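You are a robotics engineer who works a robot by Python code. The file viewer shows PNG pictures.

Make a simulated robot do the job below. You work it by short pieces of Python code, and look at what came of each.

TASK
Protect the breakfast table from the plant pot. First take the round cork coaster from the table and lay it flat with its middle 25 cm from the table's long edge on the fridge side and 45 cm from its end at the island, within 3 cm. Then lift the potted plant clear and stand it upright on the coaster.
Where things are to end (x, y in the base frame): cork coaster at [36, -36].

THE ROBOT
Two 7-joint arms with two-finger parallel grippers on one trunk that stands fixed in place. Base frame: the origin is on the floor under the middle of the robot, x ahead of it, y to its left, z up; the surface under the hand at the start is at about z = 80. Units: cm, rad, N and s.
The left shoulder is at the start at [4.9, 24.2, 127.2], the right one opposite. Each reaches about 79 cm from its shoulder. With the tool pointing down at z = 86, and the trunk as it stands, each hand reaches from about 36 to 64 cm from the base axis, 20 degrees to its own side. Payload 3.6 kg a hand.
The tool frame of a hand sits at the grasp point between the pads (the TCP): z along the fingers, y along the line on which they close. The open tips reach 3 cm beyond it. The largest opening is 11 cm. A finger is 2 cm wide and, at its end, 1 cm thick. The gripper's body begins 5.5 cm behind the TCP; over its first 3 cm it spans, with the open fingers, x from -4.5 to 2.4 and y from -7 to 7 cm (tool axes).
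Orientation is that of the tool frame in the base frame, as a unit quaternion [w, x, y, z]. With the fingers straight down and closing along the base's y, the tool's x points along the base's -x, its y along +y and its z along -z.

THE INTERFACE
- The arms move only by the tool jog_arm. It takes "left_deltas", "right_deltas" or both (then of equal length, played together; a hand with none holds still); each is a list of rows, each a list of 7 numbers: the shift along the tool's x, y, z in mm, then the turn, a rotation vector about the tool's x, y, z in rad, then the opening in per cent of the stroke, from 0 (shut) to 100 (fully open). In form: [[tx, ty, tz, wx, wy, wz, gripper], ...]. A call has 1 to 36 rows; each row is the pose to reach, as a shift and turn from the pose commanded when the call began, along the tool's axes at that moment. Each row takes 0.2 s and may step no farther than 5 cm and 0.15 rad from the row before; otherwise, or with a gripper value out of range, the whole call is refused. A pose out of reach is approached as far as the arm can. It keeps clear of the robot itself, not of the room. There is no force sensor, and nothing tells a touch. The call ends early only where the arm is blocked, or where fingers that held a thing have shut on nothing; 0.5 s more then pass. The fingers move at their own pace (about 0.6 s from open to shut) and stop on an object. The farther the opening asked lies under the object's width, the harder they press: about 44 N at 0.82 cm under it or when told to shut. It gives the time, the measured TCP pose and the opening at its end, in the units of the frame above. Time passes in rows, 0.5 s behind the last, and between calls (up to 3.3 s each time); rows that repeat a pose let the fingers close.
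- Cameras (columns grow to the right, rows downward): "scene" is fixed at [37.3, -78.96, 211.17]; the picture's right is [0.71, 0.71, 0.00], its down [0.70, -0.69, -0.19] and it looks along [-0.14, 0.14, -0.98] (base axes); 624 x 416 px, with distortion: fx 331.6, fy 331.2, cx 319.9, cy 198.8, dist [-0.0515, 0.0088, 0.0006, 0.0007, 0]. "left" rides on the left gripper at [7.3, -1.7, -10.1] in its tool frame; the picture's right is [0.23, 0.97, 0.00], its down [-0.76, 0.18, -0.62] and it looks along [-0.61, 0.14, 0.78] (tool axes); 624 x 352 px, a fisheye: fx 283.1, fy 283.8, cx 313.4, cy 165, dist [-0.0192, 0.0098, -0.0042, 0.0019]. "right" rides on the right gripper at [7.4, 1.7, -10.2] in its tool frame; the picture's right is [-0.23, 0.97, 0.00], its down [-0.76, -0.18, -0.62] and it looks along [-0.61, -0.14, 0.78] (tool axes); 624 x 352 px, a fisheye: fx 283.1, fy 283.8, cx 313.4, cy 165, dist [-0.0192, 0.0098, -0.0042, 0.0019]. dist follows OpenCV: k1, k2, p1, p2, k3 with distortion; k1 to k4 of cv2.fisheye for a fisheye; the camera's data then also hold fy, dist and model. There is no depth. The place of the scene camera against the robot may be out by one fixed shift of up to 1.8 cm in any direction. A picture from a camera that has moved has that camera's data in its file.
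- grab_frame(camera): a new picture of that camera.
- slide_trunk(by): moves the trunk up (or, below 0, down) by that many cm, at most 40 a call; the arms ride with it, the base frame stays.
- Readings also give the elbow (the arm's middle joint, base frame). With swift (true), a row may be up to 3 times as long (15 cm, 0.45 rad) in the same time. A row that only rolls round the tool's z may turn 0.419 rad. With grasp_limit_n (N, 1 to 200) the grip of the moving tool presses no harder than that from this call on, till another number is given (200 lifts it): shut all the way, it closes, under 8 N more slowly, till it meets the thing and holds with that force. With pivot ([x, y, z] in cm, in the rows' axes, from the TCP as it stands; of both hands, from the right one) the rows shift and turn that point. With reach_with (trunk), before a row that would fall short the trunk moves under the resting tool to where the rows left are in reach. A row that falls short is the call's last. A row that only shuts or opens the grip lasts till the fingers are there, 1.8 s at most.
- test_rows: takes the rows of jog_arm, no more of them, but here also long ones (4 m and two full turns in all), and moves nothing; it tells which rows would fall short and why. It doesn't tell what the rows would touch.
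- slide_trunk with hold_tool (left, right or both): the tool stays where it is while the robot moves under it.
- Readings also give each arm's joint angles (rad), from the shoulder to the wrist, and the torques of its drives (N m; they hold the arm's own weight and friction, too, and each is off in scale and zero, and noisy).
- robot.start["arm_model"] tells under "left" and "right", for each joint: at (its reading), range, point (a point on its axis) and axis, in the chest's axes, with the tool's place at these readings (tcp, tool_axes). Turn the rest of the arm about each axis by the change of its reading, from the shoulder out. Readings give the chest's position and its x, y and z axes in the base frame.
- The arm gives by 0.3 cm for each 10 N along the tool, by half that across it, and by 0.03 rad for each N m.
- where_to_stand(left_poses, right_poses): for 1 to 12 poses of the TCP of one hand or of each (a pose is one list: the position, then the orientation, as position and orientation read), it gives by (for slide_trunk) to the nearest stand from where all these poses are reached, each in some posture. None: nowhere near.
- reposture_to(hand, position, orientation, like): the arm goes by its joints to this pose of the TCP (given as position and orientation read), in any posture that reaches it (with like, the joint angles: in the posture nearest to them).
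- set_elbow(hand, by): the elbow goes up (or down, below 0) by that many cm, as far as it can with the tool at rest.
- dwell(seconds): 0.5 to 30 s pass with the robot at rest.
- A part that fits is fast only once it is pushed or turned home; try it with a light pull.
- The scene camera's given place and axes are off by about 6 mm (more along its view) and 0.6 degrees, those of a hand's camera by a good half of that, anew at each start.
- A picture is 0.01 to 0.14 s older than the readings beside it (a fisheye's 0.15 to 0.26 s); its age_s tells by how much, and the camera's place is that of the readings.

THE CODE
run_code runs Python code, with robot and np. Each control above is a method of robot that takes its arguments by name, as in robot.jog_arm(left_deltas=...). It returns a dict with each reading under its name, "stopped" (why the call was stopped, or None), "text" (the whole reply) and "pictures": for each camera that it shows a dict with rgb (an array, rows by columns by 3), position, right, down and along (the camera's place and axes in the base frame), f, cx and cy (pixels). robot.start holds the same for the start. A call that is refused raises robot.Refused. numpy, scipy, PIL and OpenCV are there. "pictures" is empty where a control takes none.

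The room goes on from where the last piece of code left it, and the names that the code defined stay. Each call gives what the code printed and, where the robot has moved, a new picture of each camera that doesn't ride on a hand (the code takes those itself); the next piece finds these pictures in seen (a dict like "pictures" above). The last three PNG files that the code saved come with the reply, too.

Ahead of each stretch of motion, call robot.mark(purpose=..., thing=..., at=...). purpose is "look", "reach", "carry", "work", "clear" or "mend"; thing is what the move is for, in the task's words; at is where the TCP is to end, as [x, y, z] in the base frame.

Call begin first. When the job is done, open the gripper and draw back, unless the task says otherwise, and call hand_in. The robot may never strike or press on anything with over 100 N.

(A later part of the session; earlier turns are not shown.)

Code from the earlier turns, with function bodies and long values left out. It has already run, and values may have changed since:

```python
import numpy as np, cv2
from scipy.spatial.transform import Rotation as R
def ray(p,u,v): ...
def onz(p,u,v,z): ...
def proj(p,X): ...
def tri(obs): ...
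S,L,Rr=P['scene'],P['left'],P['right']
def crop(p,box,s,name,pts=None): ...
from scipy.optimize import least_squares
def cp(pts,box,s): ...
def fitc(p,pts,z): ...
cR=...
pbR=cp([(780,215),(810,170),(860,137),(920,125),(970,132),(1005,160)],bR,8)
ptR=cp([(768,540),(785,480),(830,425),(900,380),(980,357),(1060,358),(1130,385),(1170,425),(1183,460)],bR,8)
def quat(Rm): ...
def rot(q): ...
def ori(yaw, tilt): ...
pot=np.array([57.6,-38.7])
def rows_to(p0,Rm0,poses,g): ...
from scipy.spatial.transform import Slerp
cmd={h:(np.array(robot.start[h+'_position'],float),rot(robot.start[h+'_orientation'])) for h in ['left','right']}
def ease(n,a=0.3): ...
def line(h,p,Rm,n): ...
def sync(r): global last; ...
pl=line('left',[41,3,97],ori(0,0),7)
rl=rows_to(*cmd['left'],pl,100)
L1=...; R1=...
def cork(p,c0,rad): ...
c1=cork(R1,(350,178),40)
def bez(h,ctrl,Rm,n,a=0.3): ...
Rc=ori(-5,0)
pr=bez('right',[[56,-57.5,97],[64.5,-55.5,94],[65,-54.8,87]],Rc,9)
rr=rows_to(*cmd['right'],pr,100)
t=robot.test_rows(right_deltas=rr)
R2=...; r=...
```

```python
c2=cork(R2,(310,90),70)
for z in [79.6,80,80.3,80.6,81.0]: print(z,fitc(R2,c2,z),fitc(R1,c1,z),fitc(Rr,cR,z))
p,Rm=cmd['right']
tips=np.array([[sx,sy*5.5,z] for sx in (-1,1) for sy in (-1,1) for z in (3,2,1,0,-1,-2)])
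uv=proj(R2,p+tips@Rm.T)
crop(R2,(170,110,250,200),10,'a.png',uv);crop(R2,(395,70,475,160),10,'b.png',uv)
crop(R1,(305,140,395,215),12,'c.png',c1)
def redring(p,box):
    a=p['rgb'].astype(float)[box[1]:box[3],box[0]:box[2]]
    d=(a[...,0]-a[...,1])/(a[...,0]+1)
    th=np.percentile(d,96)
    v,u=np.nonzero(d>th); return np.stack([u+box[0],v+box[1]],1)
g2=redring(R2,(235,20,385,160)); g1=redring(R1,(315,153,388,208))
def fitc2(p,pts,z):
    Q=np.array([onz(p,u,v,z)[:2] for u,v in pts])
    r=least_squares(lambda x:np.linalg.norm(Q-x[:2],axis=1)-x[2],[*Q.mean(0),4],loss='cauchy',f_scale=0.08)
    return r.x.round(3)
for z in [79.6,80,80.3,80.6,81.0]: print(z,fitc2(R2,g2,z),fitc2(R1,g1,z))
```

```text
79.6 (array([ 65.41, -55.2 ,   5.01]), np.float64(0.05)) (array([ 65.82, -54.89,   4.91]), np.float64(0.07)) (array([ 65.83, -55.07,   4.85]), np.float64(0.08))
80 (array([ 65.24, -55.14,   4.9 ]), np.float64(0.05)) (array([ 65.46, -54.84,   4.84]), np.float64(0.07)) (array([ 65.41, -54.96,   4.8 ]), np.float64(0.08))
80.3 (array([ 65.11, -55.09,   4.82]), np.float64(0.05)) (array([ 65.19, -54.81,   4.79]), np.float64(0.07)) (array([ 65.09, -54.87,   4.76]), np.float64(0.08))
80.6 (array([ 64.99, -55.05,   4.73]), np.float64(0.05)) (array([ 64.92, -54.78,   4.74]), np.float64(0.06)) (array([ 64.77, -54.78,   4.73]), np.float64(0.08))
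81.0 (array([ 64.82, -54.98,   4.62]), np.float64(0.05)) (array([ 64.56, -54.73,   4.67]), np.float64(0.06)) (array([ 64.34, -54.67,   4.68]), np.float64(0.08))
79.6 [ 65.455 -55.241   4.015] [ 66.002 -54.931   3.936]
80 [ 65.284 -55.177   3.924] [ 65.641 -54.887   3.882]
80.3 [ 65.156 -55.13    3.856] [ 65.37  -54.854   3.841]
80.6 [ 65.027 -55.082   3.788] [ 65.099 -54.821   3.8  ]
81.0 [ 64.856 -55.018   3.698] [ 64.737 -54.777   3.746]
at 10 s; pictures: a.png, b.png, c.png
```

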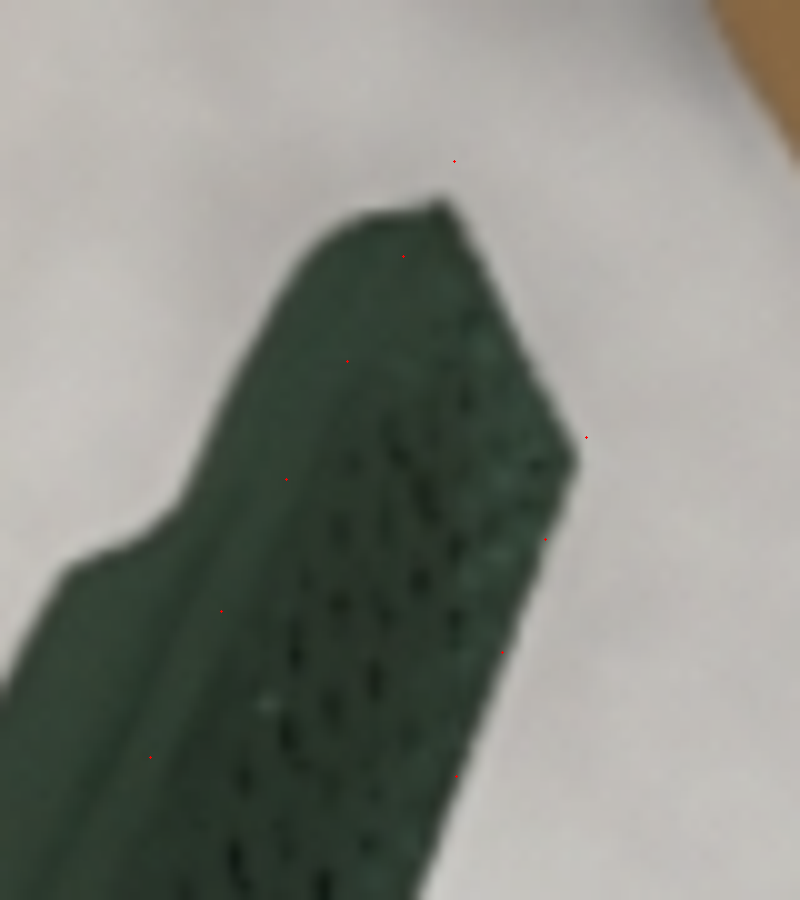

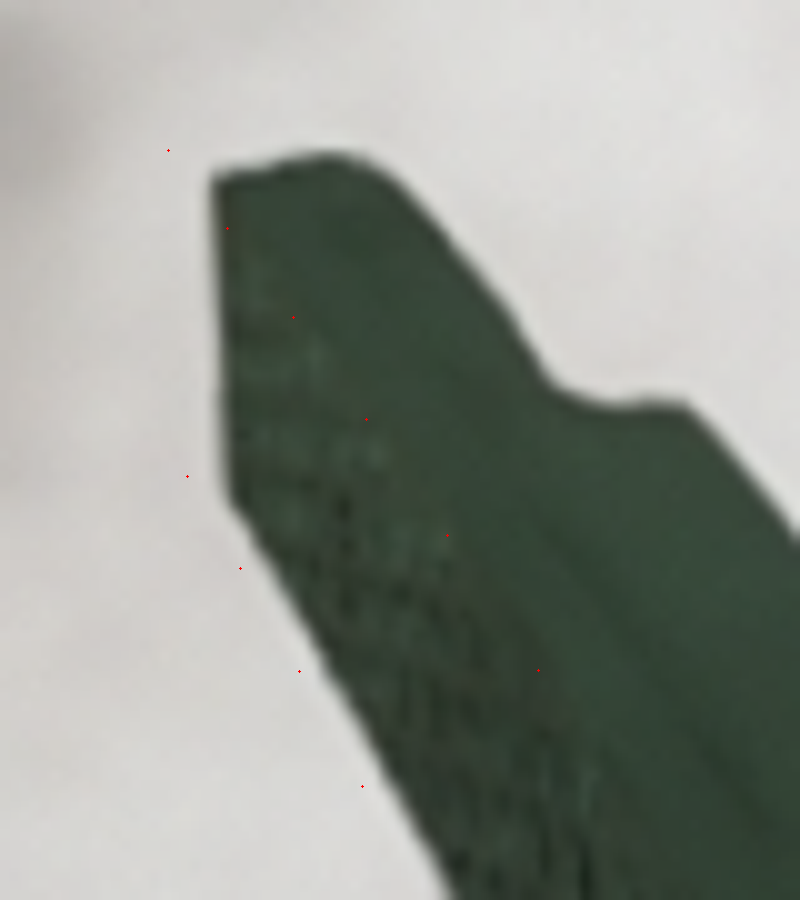

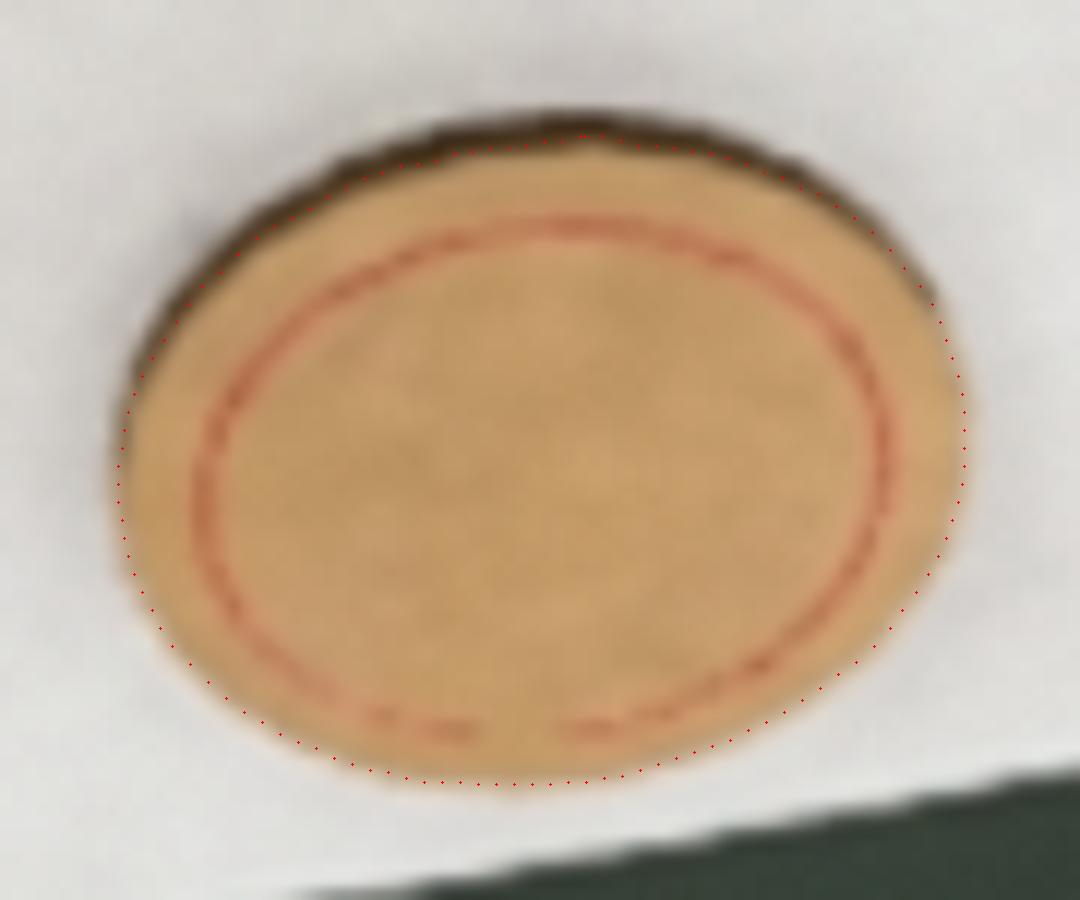

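```python
tipobs=np.array(cp([(444,198),(580,460)],(170,110),10)+cp([(211,174),(226,495)],(395,70),10))
tipX=np.array([[1,-5.5,3],[-1,-5.5,3],[1,5.5,3],[-1,5.5,3]])
p,Rm=cmd['right']
A2=np.stack([R2['right'],R2['down'],R2['along']],1)
camT=Rm.T@(R2['position']-p); camR=Rm.T@A2; print(camT,camR.round(3))
def corr(pic,x):
    A=np.stack([pic['right'],pic['down'],pic['along']],1)
    q=dict(pic); q['position']=pic['position']+A@x[:3]; B=A@R.from_rotvec(x[3:6]).as_matrix()
    q['right'],q['down'],q['along']=B.T; return q
tipW=p+tipX@Rm.T
def clean(pic,g,z):
    f=fitc2(pic,g,z); Q=np.array([onz(pic,u,v,z)[:2] for u,v in g]); e=np.abs(np.linalg.norm(Q-f[:2],axis=1)-f[2]); return g[e<0.18]
g2c=clean(R2,g2,80.6)[::8]; g1c=clean(R1,g1,80.6)[::2]
def res(x):
    out=[x[:3]/0.3,x[3:6]/0.005]
    out.append(((proj(corr(R2,x),tipW)-tipobs)/0.5).ravel())
    for pic,pts,rad,sg in [(R2,c2[::3],x[9],.04),(R1,c1[::2],x[9],.07),(Rr,cR,x[9],.12),(R2,g2c,x[10],.04),(R1,g1c,x[10],.07)]:
        q=corr(pic,x); Q=np.array([onz(q,u,v,x[8])[:2] for u,v in pts])
        out.append((np.linalg.norm(Q-x[6:8],axis=1)-rad)/sg*np.sqrt(4/len(pts)))
    return np.concatenate(out)
s=least_squares(res,[0,0,0,0,0,0,65,-55,80.6,4.75,3.8]); xc=s.x[:6].copy()
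print(s.x.round(4)); print(np.sqrt(np.diag(np.linalg.inv(s.jac.T@s.jac))).round(3)); print(s.fun[:14].round(2),s.cost)
print('shift in tool',camR@xc[:3])
# thickness
q=corr(R1,xc); 
for (u,v) in cp([(575,108),(575,147)],(305,140),12):
    o,d=ray(q,u,v); ts=np.linspace(25,40,3000); X=o+ts[:,None]*d; e=np.linalg.norm(X[:,:2]-s.x[6:8],axis=1)-s.x[9]; i=np.argmax(e<0); print(X[i])
```

```text
[  7.29083291   1.73572908 -10.35      ] [[-0.228 -0.762 -0.606]
 [ 0.974 -0.178 -0.143]
 [ 0.001 -0.623  0.782]]
[ 4.90000e-02 -2.94300e-01  3.63800e-01 -5.90000e-03 -8.20000e-03
  1.20000e-03  6.50059e+01 -5.51491e+01  8.03205e+01  4.71430e+00
  3.74690e+00]
[0.036 0.037 0.04  0.002 0.002 0.002 0.059 0.034 0.136 0.033 0.03 ]
[ 0.16 -0.98  1.21 -1.18 -1.64  0.23  0.19 -1.55  0.5   1.78 -0.53 -1.25
 -0.05  1.06] 21.716601060987383
shift in tool [-0.00753015  0.04808136  0.46793069]
[ 60.55021514 -53.61010799  79.64013576]
[ 60.52810906 -53.6808249   80.31923674]
at 10 s; pictures: none, as the robot has not moved
```

```python
g=robot.grab_frame(camera='right'); print(g['text']); print({k:v for k,v in g['pictures']['right'].items() if k!='rgb'}); print(R2['position'])
p_s=np.array(robot.start['right_position']);R_s=rot(robot.start['right_orientation'])
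print(R_s.T@(Rr['position']-p_s), (R_s.T@np.stack([Rr['right'],Rr['down'],Rr['along']],1)).round(4))
```

```text
taken
{'position': array([ 57.86, -52.41,  97.36]), 'right': array([ 0.3125,  0.9499, -0.001 ]), 'down': array([ 0.7433, -0.244 ,  0.6228]), 'along': array([ 0.5914, -0.1954, -0.7824]), 'f': 283.1, 'cx': 313.4, 'cy': 165.0, 'fy': 283.8, 'dist': array([-0.0192,  0.0098, -0.0042,  0.0019]), 'model': 'fisheye', 'age_s': 0.23}
[ 57.86 -52.41  97.36]
[  7.30668538   1.66461669 -10.33      ] [[-2.274e-01 -7.618e-01 -6.065e-01]
 [ 9.737e-01 -1.774e-01 -1.422e-01]
 [ 8.000e-04 -6.230e-01  7.822e-01]]
at 10 s; pictures: none, as the robot has not moved
```

```python
gp=np.array([65.0,-55.15,82.85])
pr=line('right',gp,Rc,4)+[(gp,Rc)]*2
rr=rows_to(*cmd['right'],pr,[100]*5+[76])
robot.mark(purpose='reach',thing='cork coaster',at=gp.tolist())
r=robot.jog_arm(right_deltas=rr,grasp_limit_n=16); print(r['text']); sync(r)
R3=robot.grab_frame(camera='right')['pictures']['right']
crop(R3,(0,0,624,352),2,'a.png');crop(R3,(190,105,270,185),10,'b.png');crop(R3,(370,65,450,145),10,'c.png')
c3=cork(R3,(315,125),70)
g3=redring(R3,(225,45,405,215))
for z in [80,80.3,80.6]: print(z,fitc(corr(R3,xc),c3,z),fitc2(corr(R3,xc),g3,z))
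```

```text
t: 12.9
left_position: [40.99, 2.91, 97.09]
left_orientation: [-0.001, -0.001, 1.0, 0.001]
left_gripper_width: 11.01
left_joint angles: [2.435, 0.326, -1.4, 1.976, 2.805, -2.059, 2.412]
left_joint torques: [10.74, 0.35, 5.87, -3.25, 0.2, 0.03, -0.09]
left_elbow: [42.47, 31.19, 111.71]
right_position: [64.94, -55.06, 82.94]
right_orientation: [0.0, 0.044, 0.999, 0.0]
right_gripper_width: 9.44
right_joint angles: [-0.852, 2.3, 0.925, 0.693, 2.578, -1.801, 0.415]
right_joint torques: [16.59, 2.32, 2.49, -0.73, -0.23, 0.01, 0.25]
right_elbow: [37.45, -46.06, 103.07]
right joints allow a turn about the tool's z of: [2.618, -3.491]
trunk travel left (down, up): [-9.7, 66.6]
chest position: [13.8, 0.15, 98.22]
chest axes: [[0.9234, -0.0001, -0.3837], [0.0, 1.0, -0.0004], [0.3837, 0.0004, 0.9234]]
80 (array([ 65.39, -55.27,   4.75]), np.float64(0.58)) [ 65.439 -55.328   3.842]
80.3 (array([ 65.21, -55.22,   4.64]), np.float64(0.57)) [ 65.262 -55.269   3.75 ]
80.6 (array([ 65.04, -55.16,   4.52]), np.float64(0.56)) [ 65.086 -55.209   3.659]
at 13 s; pictures: scene, a.png, b.png, c.png
```

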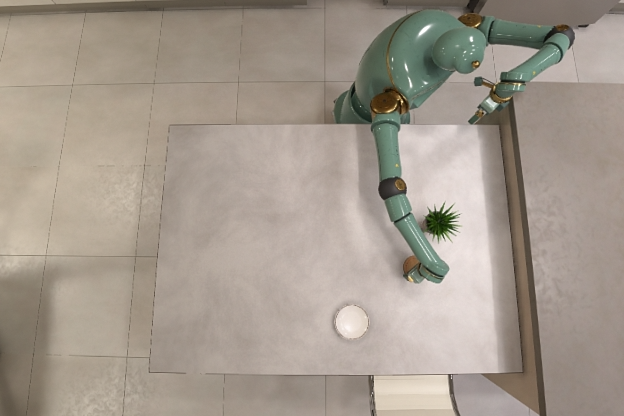

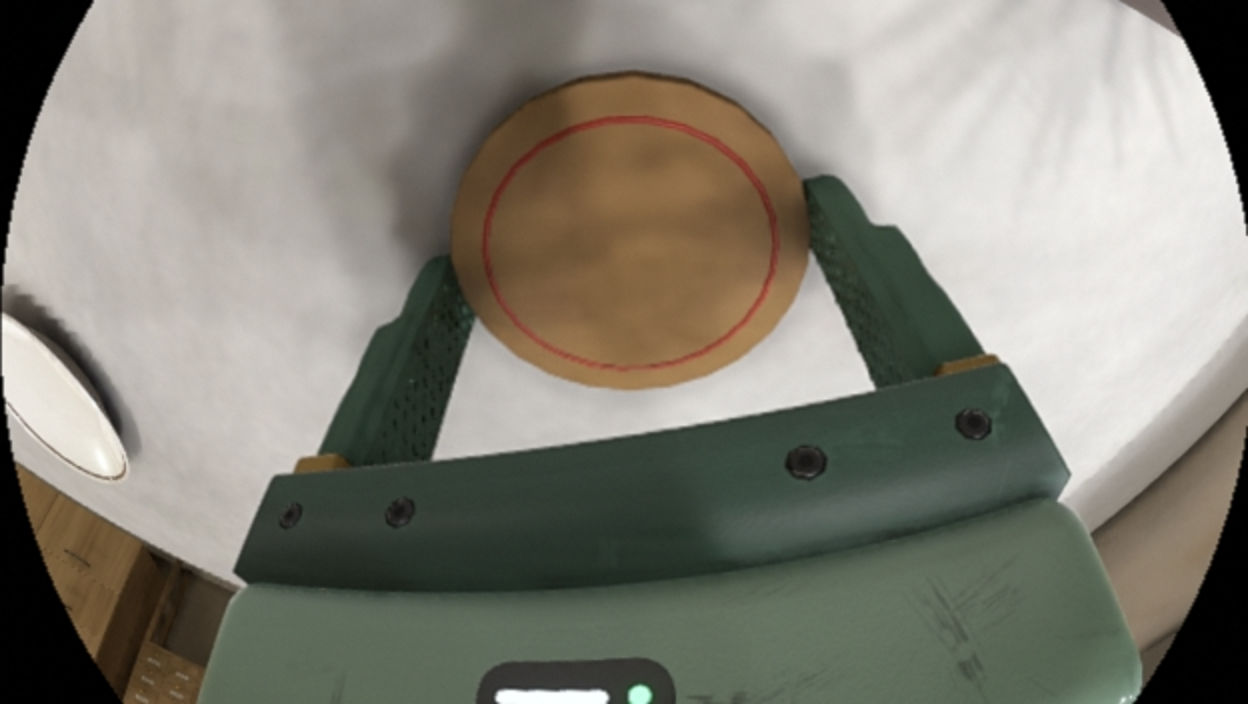

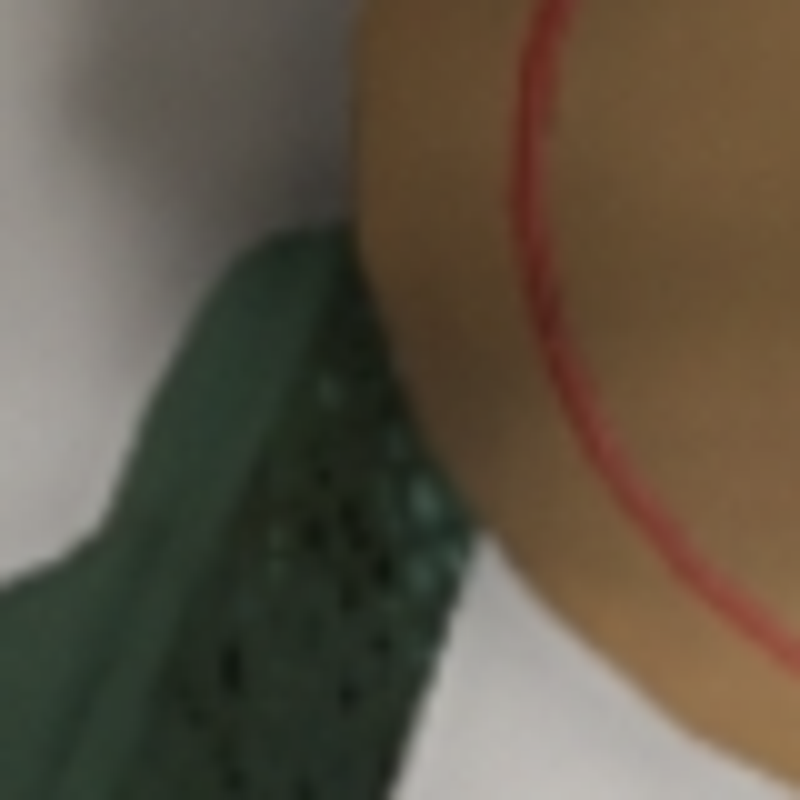

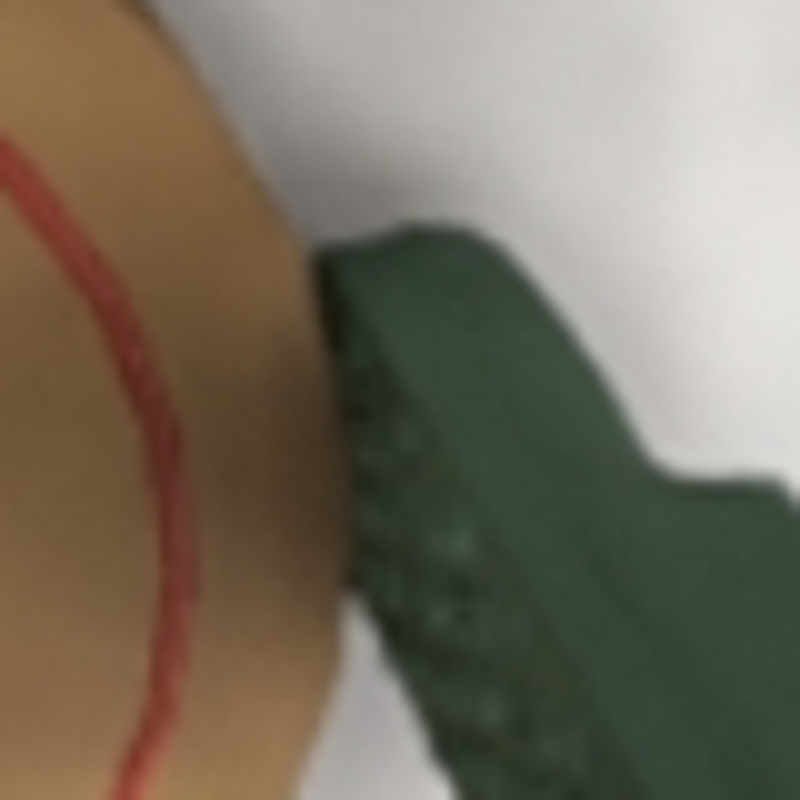

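```python
for nm,pic,u,v in [('L',L,385,191.5),('L1',L1,385.5,152),('R',corr(Rr,xc),596.5,101.5),('S',S,499,125)]:
    c=onz(pic,u,v,79.8)[:2]; print(nm,c.round(1),(c+45*np.array([-.7071,-.7071])+25*np.array([.7071,-.7071])).round(1))
tp=np.array([35.9,-35.6,82.95])
pr=bez('right',[[65,-55.1,92],[52,-58,89],[42,-52,89],[35.9,-35.6,93],[35.9,-35.6,88],tp],Rc,18,a=0.4)
for p_,_ in pr: print(p_.round(1),np.linalg.norm(p_[:2]-pot).round(1))
rr=rows_to(*cmd['right'],pr,76)
print(robot.test_rows(right_deltas=rr)['text'])
AM=robot.start['arm_model']
def fk(h,q,chest):
    m=AM[h]; pts=np.array(m['point']+[m['tcp']],float); ax=np.array(m['axis'],float); T=np.array(m['tool_axes'],float).T
    for i in range(7):
        Q=R.from_rotvec(ax[i]/np.linalg.norm(ax[i])*(q[i]-m['at'][i])).as_matrix()
        pts[i+1:]=(pts[i+1:]-pts[i])@Q.T+pts[i]; ax[i+1:]=ax[i+1:]@Q.T; T=Q@T
    c,C=chest
    return pts@C.T+c,C@T
def chest_of(r): return np.array(r['chest position'],float),np.array(r['chest axes'],float).T
pts,T=fk('right',last['right_joint angles'],chest_of(last)); print(pts.round(1),T.round(2))
def ik(h,p,Rm,chest,q0,w=0.02):
    rg=np.array(AM[h]['range'])
    def f(q):
        pts,T=fk(h,q,chest); return np.r_[pts[-1]-p,20*R.from_matrix(T.T@Rm).as_rotvec(),w*(q-q0)]
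    s=least_squares(f,np.clip(q0,rg[:,0]+.051,rg[:,1]-.051),bounds=(rg[:,0]+.05,rg[:,1]-.05))
    return s.x,np.linalg.norm(s.fun[:6]),fk(h,s.x,chest)[0]
q=np.array(last['right_joint angles'])
for p_,R_ in pr[1::2]:
    q,e,pts=ik('right',p_,R_,chest_of(last),q); print(q.round(2),round(e,2),pts[3].round(0))
```

```text
L [50.7 14.1] [ 36.6 -35.4]
L1 [51.1 14.3] [ 36.9 -35.2]
R [51.  13.7] [ 36.8 -35.8]
S [50.5 16.5] [ 36.3 -33. ]
[ 64.9 -55.1  83.3] 17.9
[ 64.8 -55.1  84.4] 17.9
[ 64.  -55.2  86.1] 17.7
[ 62.2 -55.4  87.6] 17.3
[ 59.5 -55.2  88.6] 16.6
[ 56.3 -54.6  89.2] 16.0
[ 53.  -53.5  89.5] 15.5
[ 49.9 -52.   89.7] 15.3
[ 47.  -50.   89.9] 15.5
[ 44.3 -47.7  89.9] 16.0
[ 41.9 -45.1  89.9] 17.0
[ 39.8 -42.4  89.7] 18.2
[ 38.  -39.7  89.2] 19.6
[ 36.7 -37.4  88.1] 20.9
[ 36.1 -36.   86.2] 21.7
[ 35.9 -35.6  84.5] 21.9
[ 35.9 -35.6  83.3] 21.9
[ 35.9 -35.6  83. ] 21.9
right hand would fall short: row 18 (row 18: joint 4 at its end (1 is at the shoulder); short by 0.6 cm and 0.0 rad; the last pose is in reach with the trunk moved by 5.0 cm; with reach_with the robot looks for a place from which the rows are in reach)
[[ 15.6 -17.2  97.5]
 [ 15.6 -24.   97.5]
 [ 21.5 -31.   99.5]
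 [ 37.5 -45.7 103.1]
 [ 45.9 -50.4 103.6]
 [ 64.9 -55.  102. ]
 [ 64.9 -55.   96.5]
 [ 64.9 -55.   83. ]] [[-1.    0.09  0.  ]
 [ 0.09  1.   -0.  ]
 [-0.   -0.   -1.  ]]
[-0.83  2.3   0.92  0.68  2.59 -1.84  0.43] 0.0 [ 37. -46. 104.]
[-0.68  2.2   0.89  0.87  2.57 -1.9   0.53] 0.0 [ 34. -48. 106.]
[-0.44  1.98  0.85  1.25  2.5  -2.    0.75] 0.0 [ 28. -52. 106.]
[-0.24  1.75  0.85  1.62  2.51 -2.21  1.06] 0.0 [ 22. -54. 103.]
[-0.16  1.57  0.93  1.93  2.69 -2.49  1.45] 0.0 [ 18. -55.  99.]
[-0.67  1.5   1.5   2.2   2.81 -2.52  1.7 ] 0.0 [ 16. -55.  98.]
[-0.68  1.49  1.5   2.42  2.78 -2.4   1.81] 0.0 [ 16. -55.  98.]
[-1.03  1.49  1.7   2.46  2.58 -2.19  1.7 ] 1.03 [ 16. -55.  98.]
[-1.1   1.49  1.7   2.46  2.5  -2.12  1.64] 1.29 [ 16. -55.  98.]
at 13 s; pictures: scene
```

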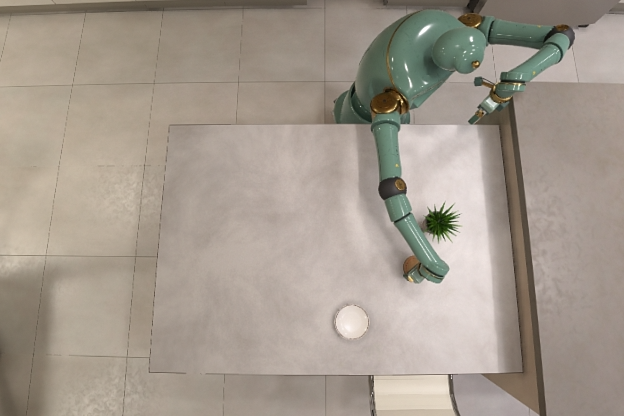

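```python
def chest_at(by):
    f=-by/29.2; th=0.081+f*0.312
    return np.array([2.95+f*10.85,0,127.5+by]),R.from_euler('y',th).as_matrix()
rg=np.array(AM['right']['range'])
def ikc(p,Rm,chest,q0):
    mid=rg.mean(1); half=(rg[:,1]-rg[:,0])/2
    def f(q):
        pts,T=fk('right',q,chest); return np.r_[pts[-1]-p,20*R.from_matrix(T.T@Rm).as_rotvec(),0.05*(q-q0),0.05*((q-mid)/half)**3]
    s=least_squares(f,np.clip(q0,rg[:,0]+.021,rg[:,1]-.021),bounds=(rg[:,0]+.02,rg[:,1]-.02),max_nfev=40)
    return s.x,np.linalg.norm(s.fun[:6]),fk('right',s.x,chest)[0]
for by in [-20,-14,-8]:
  for az in [20,40,60]:
    ch=chest_at(by); q=np.array(robot.start['right_joint angles']); u=np.array([np.cos(np.radians(az)),np.sin(np.radians(az))])
    seq=[('coaster',[36,-36,83],ori(az/2,0)),('mid',[*(pot-14*u),92],ori(az*.8,40)),('pre',[*(pot-11*u),86],ori(az,80)),('grasp',[*(pot-1.2*u),85.6],ori(az,80)),('place',[*(np.array([36,-36])-1.2*u),86.2],ori(az+15,80))]
    for nm,p_,R_ in seq:
        q,e,pts=ikc(np.array(p_),R_,ch,q); print(by,az,nm,q.round(2),round(e,2),pts[3].round(0))
```

```text
-20 20 coaster [ 0.04  1.86 -0.09  2.41  1.87 -1.33  1.08] 0.0 [ 17. -54. 115.]
-20 20 mid [ 0.85  2.06 -0.88  2.28  1.78 -0.49  0.25] 0.0 [  7. -53. 119.]
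-20 20 pre [ 0.79  1.78 -1.33  2.1   1.29  0.74 -0.34] 0.0 [ 11. -55. 111.]
-20 20 grasp [ 0.92  1.5  -1.21  1.95  1.62  0.42 -0.5 ] 0.0 [ 16. -55. 104.]
-20 20 place [ 0.68  1.96 -1.56  2.31  0.79  1.04 -0.37] 0.0 [  9. -54. 115.]
-20 40 coaster [ 0.04  1.84 -0.09  2.41  1.87 -1.35  0.91] 0.0 [ 17. -54. 114.]
-20 40 mid [ 0.97  1.9  -0.92  1.95  2.4  -0.8  -0.51] 0.0 [  9. -54. 114.]
-20 40 pre [ 2.65  2.02 -2.55  1.78  2.84 -0.82 -1.35] 1.84 [  5. -53.  97.]
-20 40 grasp [ 2.47  1.63 -2.55  1.91  2.84 -0.31 -1.4 ] 5.48 [ 13. -55. 105.]
-20 40 place [ 2.39  2.32 -2.38  2.09  2.84 -1.16 -1.33] 0.0 [ -4. -48.  95.]
-20 60 coaster [ 0.05  1.82 -0.08  2.41  1.88 -1.38  0.75] 0.0 [ 17. -54. 113.]
-20 60 mid [ 0.62  1.68 -0.46  1.56  2.64 -1.24 -0.76] 0.0 [ 14. -55. 110.]
-20 60 pre [ 0.44  0.96  0.18  1.15  2.84 -1.81 -0.96] 0.0 [ 18. -50.  90.]
-20 60 grasp [ 0.55  0.76  0.16  1.33  2.53 -1.64 -0.86] 0.0 [ 21. -46.  86.]
-20 60 place [-0.18  0.66  0.69  1.91  2.84 -1.97 -0.7 ] 0.74 [  4. -45.  85.]
-14 20 coaster [-0.52  2.02  0.13  2.27  1.65 -1.    1.07] 0.0 [ 22. -52. 121.]
-14 20 mid [ 0.3   2.03 -0.66  2.19  1.21 -0.2   0.65] 0.0 [ 12. -53. 125.]
-14 20 pre [ 0.17  1.58 -0.82  1.91  1.24  0.77 -0.36] 0.0 [ 12. -55. 111.]
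-14 20 grasp [ 0.47  1.27 -0.8   1.74  1.31  0.34 -0.3 ] 0.0 [ 15. -53. 103.]
-14 20 place [ 0.25  1.75 -1.25  2.13  0.86  1.09 -0.48] 0.0 [ 11. -55. 116.]
-14 40 coaster [-0.52  2.01  0.13  2.27  1.65 -1.01  0.89] 0.0 [ 22. -52. 121.]
-14 40 mid [ 0.54  1.81 -0.74  1.86  2.39 -0.61 -0.66] 0.0 [ 10. -55. 119.]
-14 40 pre [-0.04  0.89  0.27  1.49  2.64 -1.09 -1.28] 0.0 [  8. -49.  94.]
-14 40 grasp [ 0.28  0.75  0.08  1.45  2.33 -1.   -1.13] 0.0 [ 14. -46.  91.]
-14 40 place [-0.4   0.58  0.6   1.92  2.58 -1.46 -1.08] 0.0 [ -3. -43.  91.]
-14 60 coaster [-0.52  2.01  0.14  2.27  1.65 -1.01  0.72] 0.0 [ 21. -52. 121.]
-14 60 mid [ 0.37  1.24  0.04  1.46  2.26 -1.56 -0.54] 0.0 [ 14. -54. 104.]
-14 60 pre [ 0.6   0.76  0.26  0.85  2.64 -2.06 -0.96] 0.0 [ 21. -46.  94.]
-14 60 grasp [ 0.62  0.57  0.27  1.05  2.37 -1.86 -0.92] 0.0 [ 23. -42.  90.]
-14 60 place [-0.14  0.64  0.52  1.7   2.8  -2.02 -0.84] 0.0 [  4. -44.  90.]
-8 20 coaster [ 0.4   1.21 -0.65  2.1   1.59 -1.71  1.07] 0.0 [ 13. -53. 108.]
-8 20 mid [ 0.47  1.69 -0.84  2.06  1.2  -0.44  0.56] 0.0 [  9. -55. 121.]
-8 20 pre [ 0.07  1.31 -0.69  1.68  0.98  0.63 -0.18] 0.0 [  9. -54. 109.]
-8 20 grasp [ 0.47  1.08 -0.85  1.48  0.88  0.38  0.01] 0.0 [ 15. -51. 104.]
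-8 20 place [ 0.11  1.53 -1.13  1.92  0.81  1.01 -0.4 ] 0.0 [  9. -55. 115.]
-8 40 coaster [ 0.38  1.2  -0.62  2.1   1.59 -1.73  0.9 ] 0.0 [ 13. -53. 107.]
-8 40 mid [ 0.45  1.6  -0.72  1.73  2.19 -0.63 -0.6 ] 0.0 [ 10. -55. 119.]
-8 40 pre [ 0.11  0.77  0.15  1.22  2.61 -1.21 -1.36] 0.0 [  9. -46.  97.]
-8 40 grasp [ 0.36  0.6   0.08  1.16  2.32 -1.15 -1.28] 0.0 [ 16. -42.  95.]
-8 40 place [-0.35  0.6   0.42  1.7   2.57 -1.43 -1.26] 0.0 [ -2. -43.  96.]
-8 60 coaster [ 0.38  1.2  -0.62  2.1   1.59 -1.73  0.72] 0.0 [ 13. -53. 107.]
-8 60 mid [ 0.45  1.12 -0.15  1.3   2.16 -1.5  -0.67] 0.0 [ 15. -52. 107.]
-8 60 pre [ 0.9   0.71  0.12  0.19  2.49 -2.15 -1.3 ] 0.61 [ 26. -45. 104.]
-8 60 grasp [ 0.77  0.53  0.22  0.56  2.3  -1.92 -1.21] 0.0 [ 25. -40.  99.]
-8 60 place [-0.07  0.62  0.38  1.46  2.73 -2.04 -1.  ] 0.0 [  5. -43.  95.]
at 13 s; pictures: none, as the robot has not moved
```

```python
robot.mark(purpose='carry',thing='cork coaster',at=[36.0,-35.8,82.95])
pr=bez('right',[[65,-55.1,91],[56,-58,89.5],[45,-50.5,89.5]],ori(12,0),10,a=0.4)
print([np.linalg.norm(p_[:2]-pot).round(1) for p_,_ in pr])
rr=rows_to(*cmd['right'],pr,76)
t=robot.test_rows(right_deltas=rr); print(t['text'])
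if 'short' not in t['text']:
    r=robot.jog_arm(right_deltas=rr); print(r['text']); sync(r)
    R4=robot.grab_frame(camera='right')['pictures']['right']
    crop(R4,(0,0,624,352),2,'a.png')
```

```text
[np.float64(17.9), np.float64(17.9), np.float64(17.6), np.float64(17.1), np.float64(16.6), np.float64(16.4), np.float64(16.5), np.float64(16.8), np.float64(17.1), np.float64(17.3)]
every row is in reach
t: 15.4
left_position: [40.82, 2.85, 97.24]
left_orientation: [-0.001, -0.001, 1.0, 0.002]
left_gripper_width: 11.01
left_joint angles: [2.435, 0.326, -1.4, 1.974, 2.805, -2.059, 2.412]
left_joint torques: [10.69, -0.54, 5.89, -3.24, 0.17, 0.08, -0.07]
left_elbow: [42.47, 31.19, 111.71]
right_position: [45.03, -50.56, 89.45]
right_orientation: [0.002, -0.107, 0.994, -0.003]
right_gripper_width: 9.42
right_joint angles: [0.005, 1.557, 0.754, 1.848, 2.628, -2.484, 1.044]
right_joint torques: [8.77, 11.04, 6.6, 0.26, -0.01, 0.08, 0.19]
right_elbow: [17.96, -55.21, 98.1]
right joints allow a turn about the tool's z of: [1.92, -4.014]
trunk travel left (down, up): [-9.7, 66.6]
chest position: [13.87, -0.03, 98.25]
chest axes: [[0.9233, 0.0001, -0.3841], [0.0, 1.0, 0.0003], [0.3841, -0.0003, 0.9233]]
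at 15 s; pictures: scene, a.png
```

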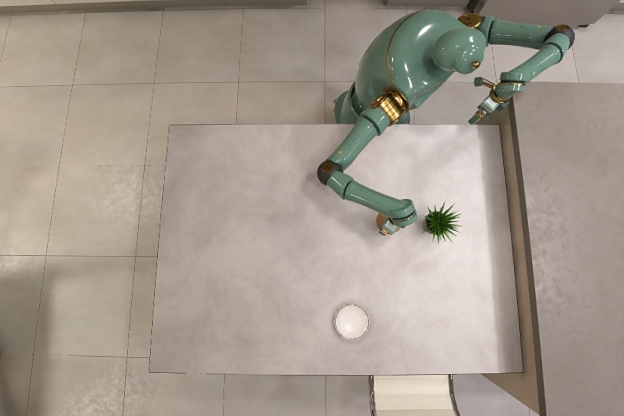

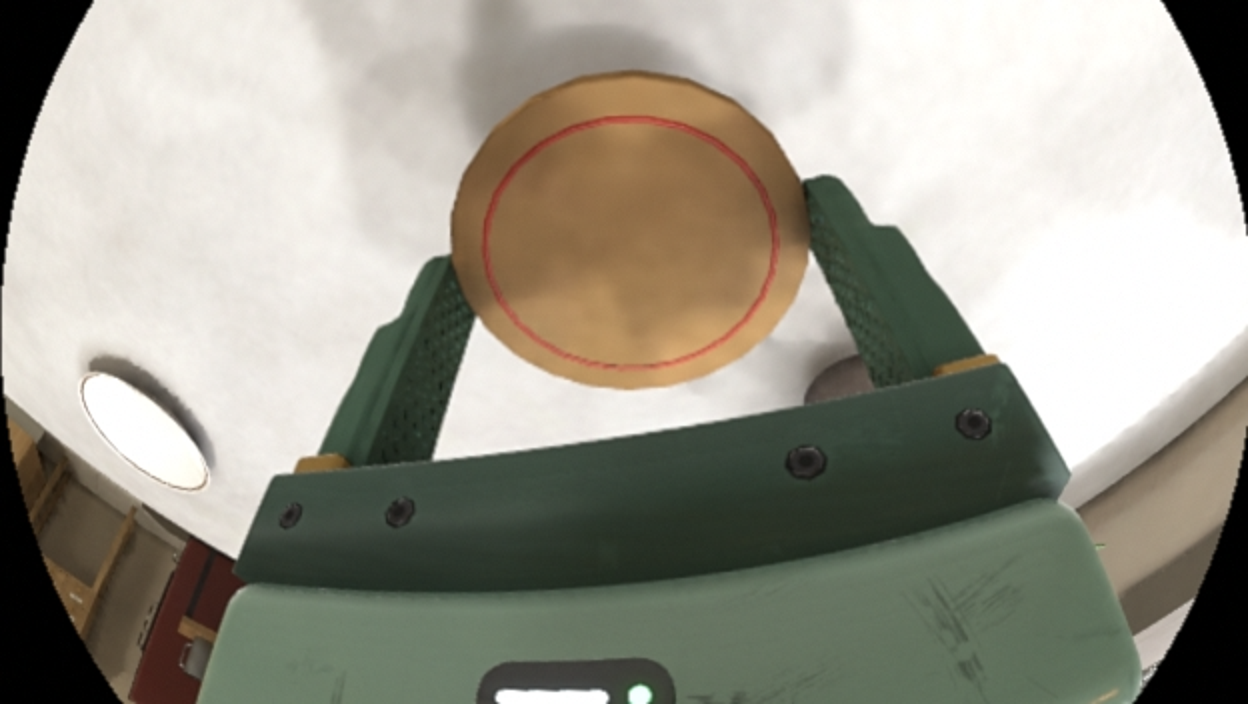

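```python
r=robot.slide_trunk(by=17,hold_tool='both'); print(r['text']); sync(r)
tp=np.array([36.0,-35.8,82.93])
if r['stopped'] is None and r['right_gripper_width']>9.2:
    pr=bez('right',[[40,-42.5,89.5],[36,-35.8,90],[36,-35.8,87],tp],ori(28,0),11,a=0.45)
    rr=rows_to(*cmd['right'],pr,76)
    t=robot.test_rows(right_deltas=rr); print(t['text'])
    if 'short' not in t['text']:
        r=robot.jog_arm(right_deltas=rr); print(r['text']); sync(r)
        R5=robot.grab_frame(camera='right')['pictures']['right']; L5=robot.grab_frame(camera='left')['pictures']['left']
        crop(R5,(0,0,624,352),2,'a.png');crop(L5,(0,0,624,352),2,'b.png')
```

```text
t: 18.4
left_position: [40.84, 2.97, 97.06]
left_orientation: [-0.001, -0.001, 1.0, 0.002]
left_gripper_width: 11.01
left_joint angles: [1.784, 0.339, -1.566, 1.934, 2.225, -1.916, 2.218]
left_joint torques: [13.19, -1.41, 7.11, -0.37, 0.29, 0.04, -0.05]
left_elbow: [38.75, 31.79, 116.07]
right_position: [44.99, -50.56, 89.46]
right_orientation: [-0.001, -0.106, 0.994, -0.002]
right_gripper_width: 9.42
right_joint angles: [-0.754, 1.857, 0.565, 1.625, 2.124, -1.396, 0.407]
right_joint torques: [13.49, 6.33, 6.93, -0.35, -0.04, -0.01, 0.27]
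right_elbow: [18.44, -53.66, 119.06]
trunk travel left (down, up): [-26.7, 49.6]
chest position: [6.39, 0.11, 115.21]
chest axes: [[0.9836, 0.0, -0.1805], [0.0, 1.0, 0.0002], [0.1805, -0.0002, 0.9836]]
every row is in reach
t: 21.1
left_position: [41.1, 2.86, 97.06]
left_orientation: [-0.001, -0.001, 1.0, 0.002]
left_gripper_width: 11.01
left_joint angles: [1.778, 0.337, -1.566, 1.934, 2.222, -1.918, 2.217]
left_joint torques: [13.18, -0.92, 7.05, -0.56, 0.25, 0.03, -0.06]
left_elbow: [38.75, 31.79, 116.07]
right_position: [36.0, -36.11, 82.98]
right_orientation: [0.002, -0.242, 0.97, -0.001]
right_gripper_width: 9.41
right_joint angles: [-0.873, 1.894, 0.475, 2.192, 1.651, -1.166, 0.756]
right_joint torques: [10.55, 4.09, 4.89, 1.59, 0.35, 0.16, 0.21]
right_elbow: [19.62, -53.34, 118.14]
right joints allow a turn about the tool's z of: [2.269, -3.665]
trunk travel left (down, up): [-26.7, 49.6]
chest position: [6.59, 0.02, 115.4]
chest axes: [[0.9838, 0.0, -0.1792], [0.0, 1.0, 0.0], [0.1792, 0.0, 0.9838]]
at 21 s; pictures: scene, a.png, b.png
```

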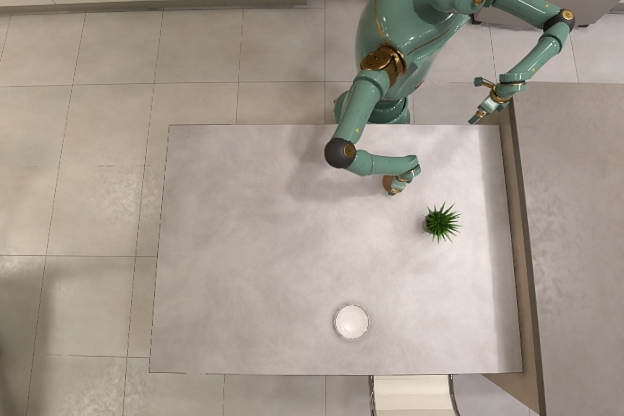

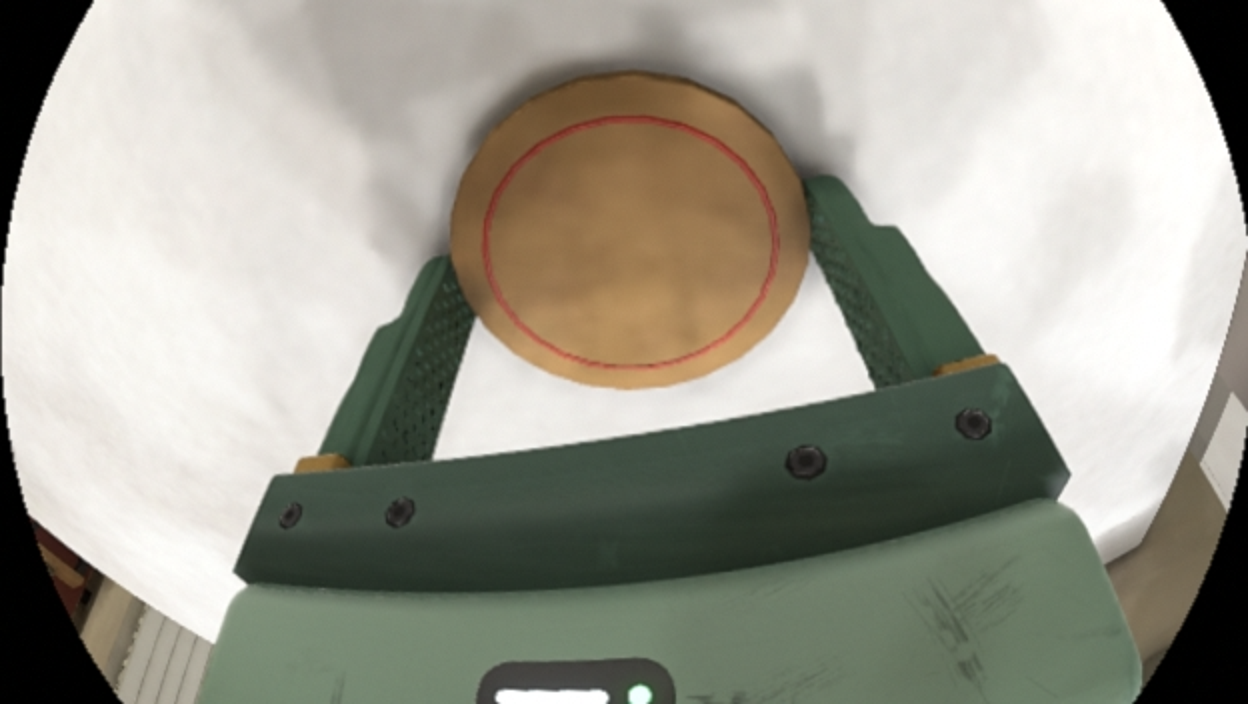

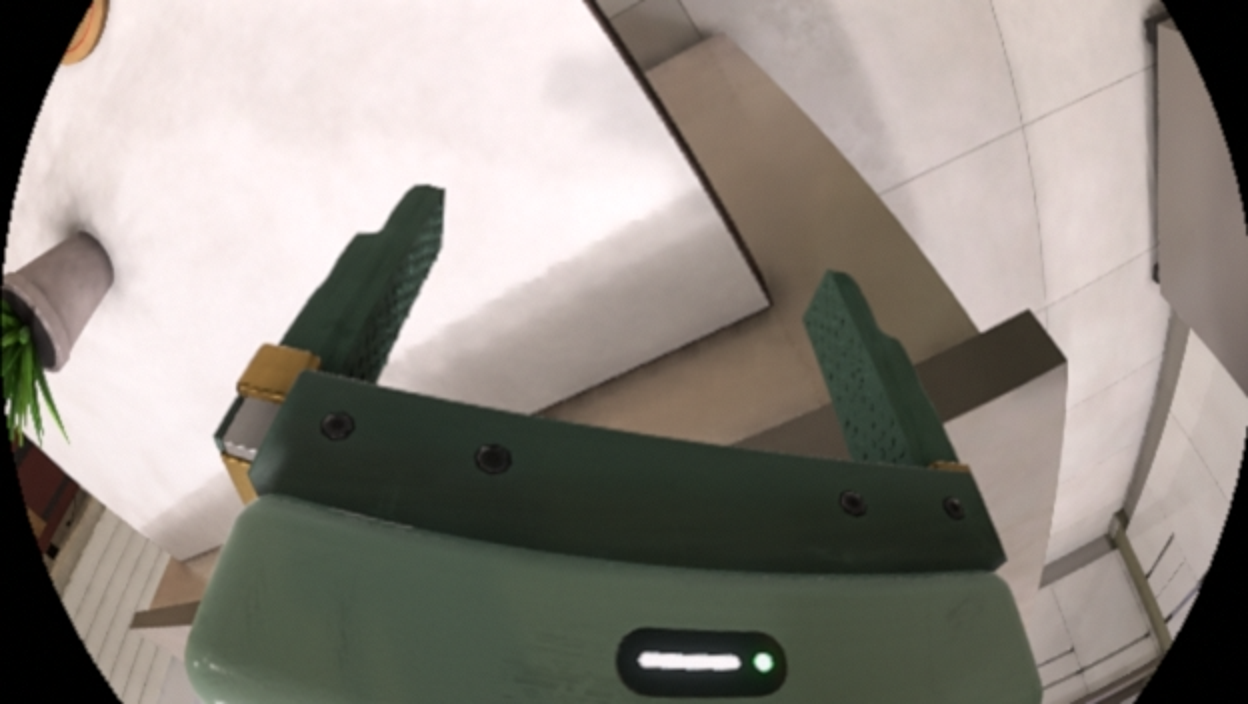

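```python
Rrc=corr(Rr,xc)
for z in [79.7,80]: print('bot',z,fitc(Rrc,pbR,z))
for z in [88,88.5,89]: print('top',z,fitc(Rrc,ptR,z))
def circ(c,rad,z,n=40):
    a=np.linspace(0,2*np.pi,n,endpoint=False); return np.stack([c[0]+rad*np.cos(a),c[1]+rad*np.sin(a),np.full(n,z)],1)
pot=fitc(Rrc,pbR,79.75)[0][:2]
M=np.r_[circ(pot,2.85,79.75),circ(pot,4.2,88.7)]
crop(R1,(420,60,624,270),5,'a.png',proj(corr(R1,xc),M))
az=48; u=np.array([np.cos(np.radians(az)),np.sin(np.radians(az))]); Rp=ori(az,80)
pre=np.array([*(pot-11.5*u),86.6])
p0,Rm0=cmd['right']
n=17
path=bez('right',[[p0[0],p0[1],95],[39,-44,92],[*(pot-17*u),88],pre],Rp,n,a=0.3)
sl=Slerp([0,1],R.from_matrix([Rm0,Rp])); e=np.r_[0,0,0,ease(n-3,0.25)]
path=[(p_,sl(min(s_,1)).as_matrix()) for (p_,_),s_ in zip(path,e)]
rr=rows_to(p0,Rm0,[(p0,Rm0)]+path,100)
print(robot.test_rows(right_deltas=rr+rows_to(p0,Rm0,[([*(pot-1.2*u),85.6],Rp),([*(pot-1.2*u),91],Rp),([*(np.array([36.2,-36.1])-1.2*u),91],Rp),([*(np.array([36.2,-36.1])-1.2*u),86.2],Rp)],100))['text'])
q=np.array(last['right_joint angles']);Rl=Rm0
for p_,R_ in path:
    q,e_,pts=ikc(p_,R_,chest_of(last),q); print(p_.round(1),round(R.from_matrix(Rl.T@R_).magnitude(),3),q.round(2),round(e_,2),pts[3].round(0));Rl=R_
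```

```text
bot 79.7 (array([ 57.83, -39.3 ,   2.87]), np.float64(0.05))
bot 80 (array([ 57.57, -39.33,   2.85]), np.float64(0.05))
top 88 (array([ 58.43, -39.23,   4.29]), np.float64(0.05))
top 88.5 (array([ 57.87, -39.31,   4.22]), np.float64(0.05))
top 89 (array([ 57.3 , -39.38,   4.15]), np.float64(0.05))
every row is in reach
[ 36.  -36.1  83.3] 0.0 [-0.78  1.94  0.36  2.2   1.64 -1.09  0.75] 0.0 [ 20. -53. 120.]
[ 36.  -36.1  84.2] 0.0 [-0.7   1.97  0.29  2.21  1.67 -1.07  0.74] 0.0 [ 20. -53. 121.]
[ 36.1 -36.3  85.6] 0.0 [-0.62  1.97  0.25  2.23  1.72 -1.1   0.72] 0.0 [ 20. -53. 122.]
[ 36.2 -36.7  87.3] 0.028 [-0.49  1.92  0.19  2.24  1.77 -1.15  0.68] 0.0 [ 18. -53. 122.]
[ 36.6 -37.5  89.1] 0.077 [-0.25  1.8   0.05  2.26  1.8  -1.21  0.59] 0.0 [ 14. -54. 120.]
[ 37.3 -38.8  90.4] 0.112 [ 0.09  1.83 -0.3   2.24  1.82 -1.04  0.39] 0.0 [ 12. -54. 122.]
[ 38.3 -40.5  91. ] 0.124 [ 0.28  1.87 -0.53  2.19  1.89 -0.84  0.13] 0.0 [ 10. -54. 123.]
[ 39.4 -42.2  91.1] 0.125 [ 0.43  1.86 -0.71  2.11  2.02 -0.72 -0.17] 0.0 [  9. -55. 123.]
[ 40.6 -43.8  90.8] 0.125 [ 0.6   1.82 -0.9   2.02  2.21 -0.65 -0.48] 0.0 [  8. -55. 121.]
[ 41.9 -45.2  90.4] 0.125 [ 0.79  1.77 -1.1   1.91  2.44 -0.64 -0.81] 0.0 [  8. -55. 119.]
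[ 43.3 -46.6  89.8] 0.125 [ 0.97  1.72 -1.3   1.79  2.71 -0.67 -1.12] 0.0 [  8. -55. 117.]
[ 44.8 -47.7  89.1] 0.125 [ 1.97  1.67 -2.25  1.65  2.84 -0.79 -1.27] 0.0 [  8. -55. 113.]
[ 46.4 -48.6  88.3] 0.125 [ 2.3   1.71 -2.55  1.63  2.84 -0.78 -1.32] 2.19 [  7. -55. 112.]
[ 48.  -48.9  87.5] 0.124 [ 2.31  1.73 -2.55  1.65  2.84 -0.73 -1.37] 4.91 [  7. -55. 111.]
[ 49.2 -48.5  87. ] 0.111 [ 2.32  1.75 -2.55  1.68  2.84 -0.69 -1.4 ] 7.17 [  7. -55. 111.]
[ 49.9 -48.1  86.7] 0.077 [ 2.33  1.76 -2.55  1.71  2.84 -0.67 -1.42] 8.6 [  6. -55. 111.]
[ 50.1 -47.8  86.6] 0.027 [ 2.34  1.77 -2.55  1.71  2.84 -0.66 -1.43] 9.08 [  6. -55. 111.]
at 21 s; pictures: scene, a.png
```

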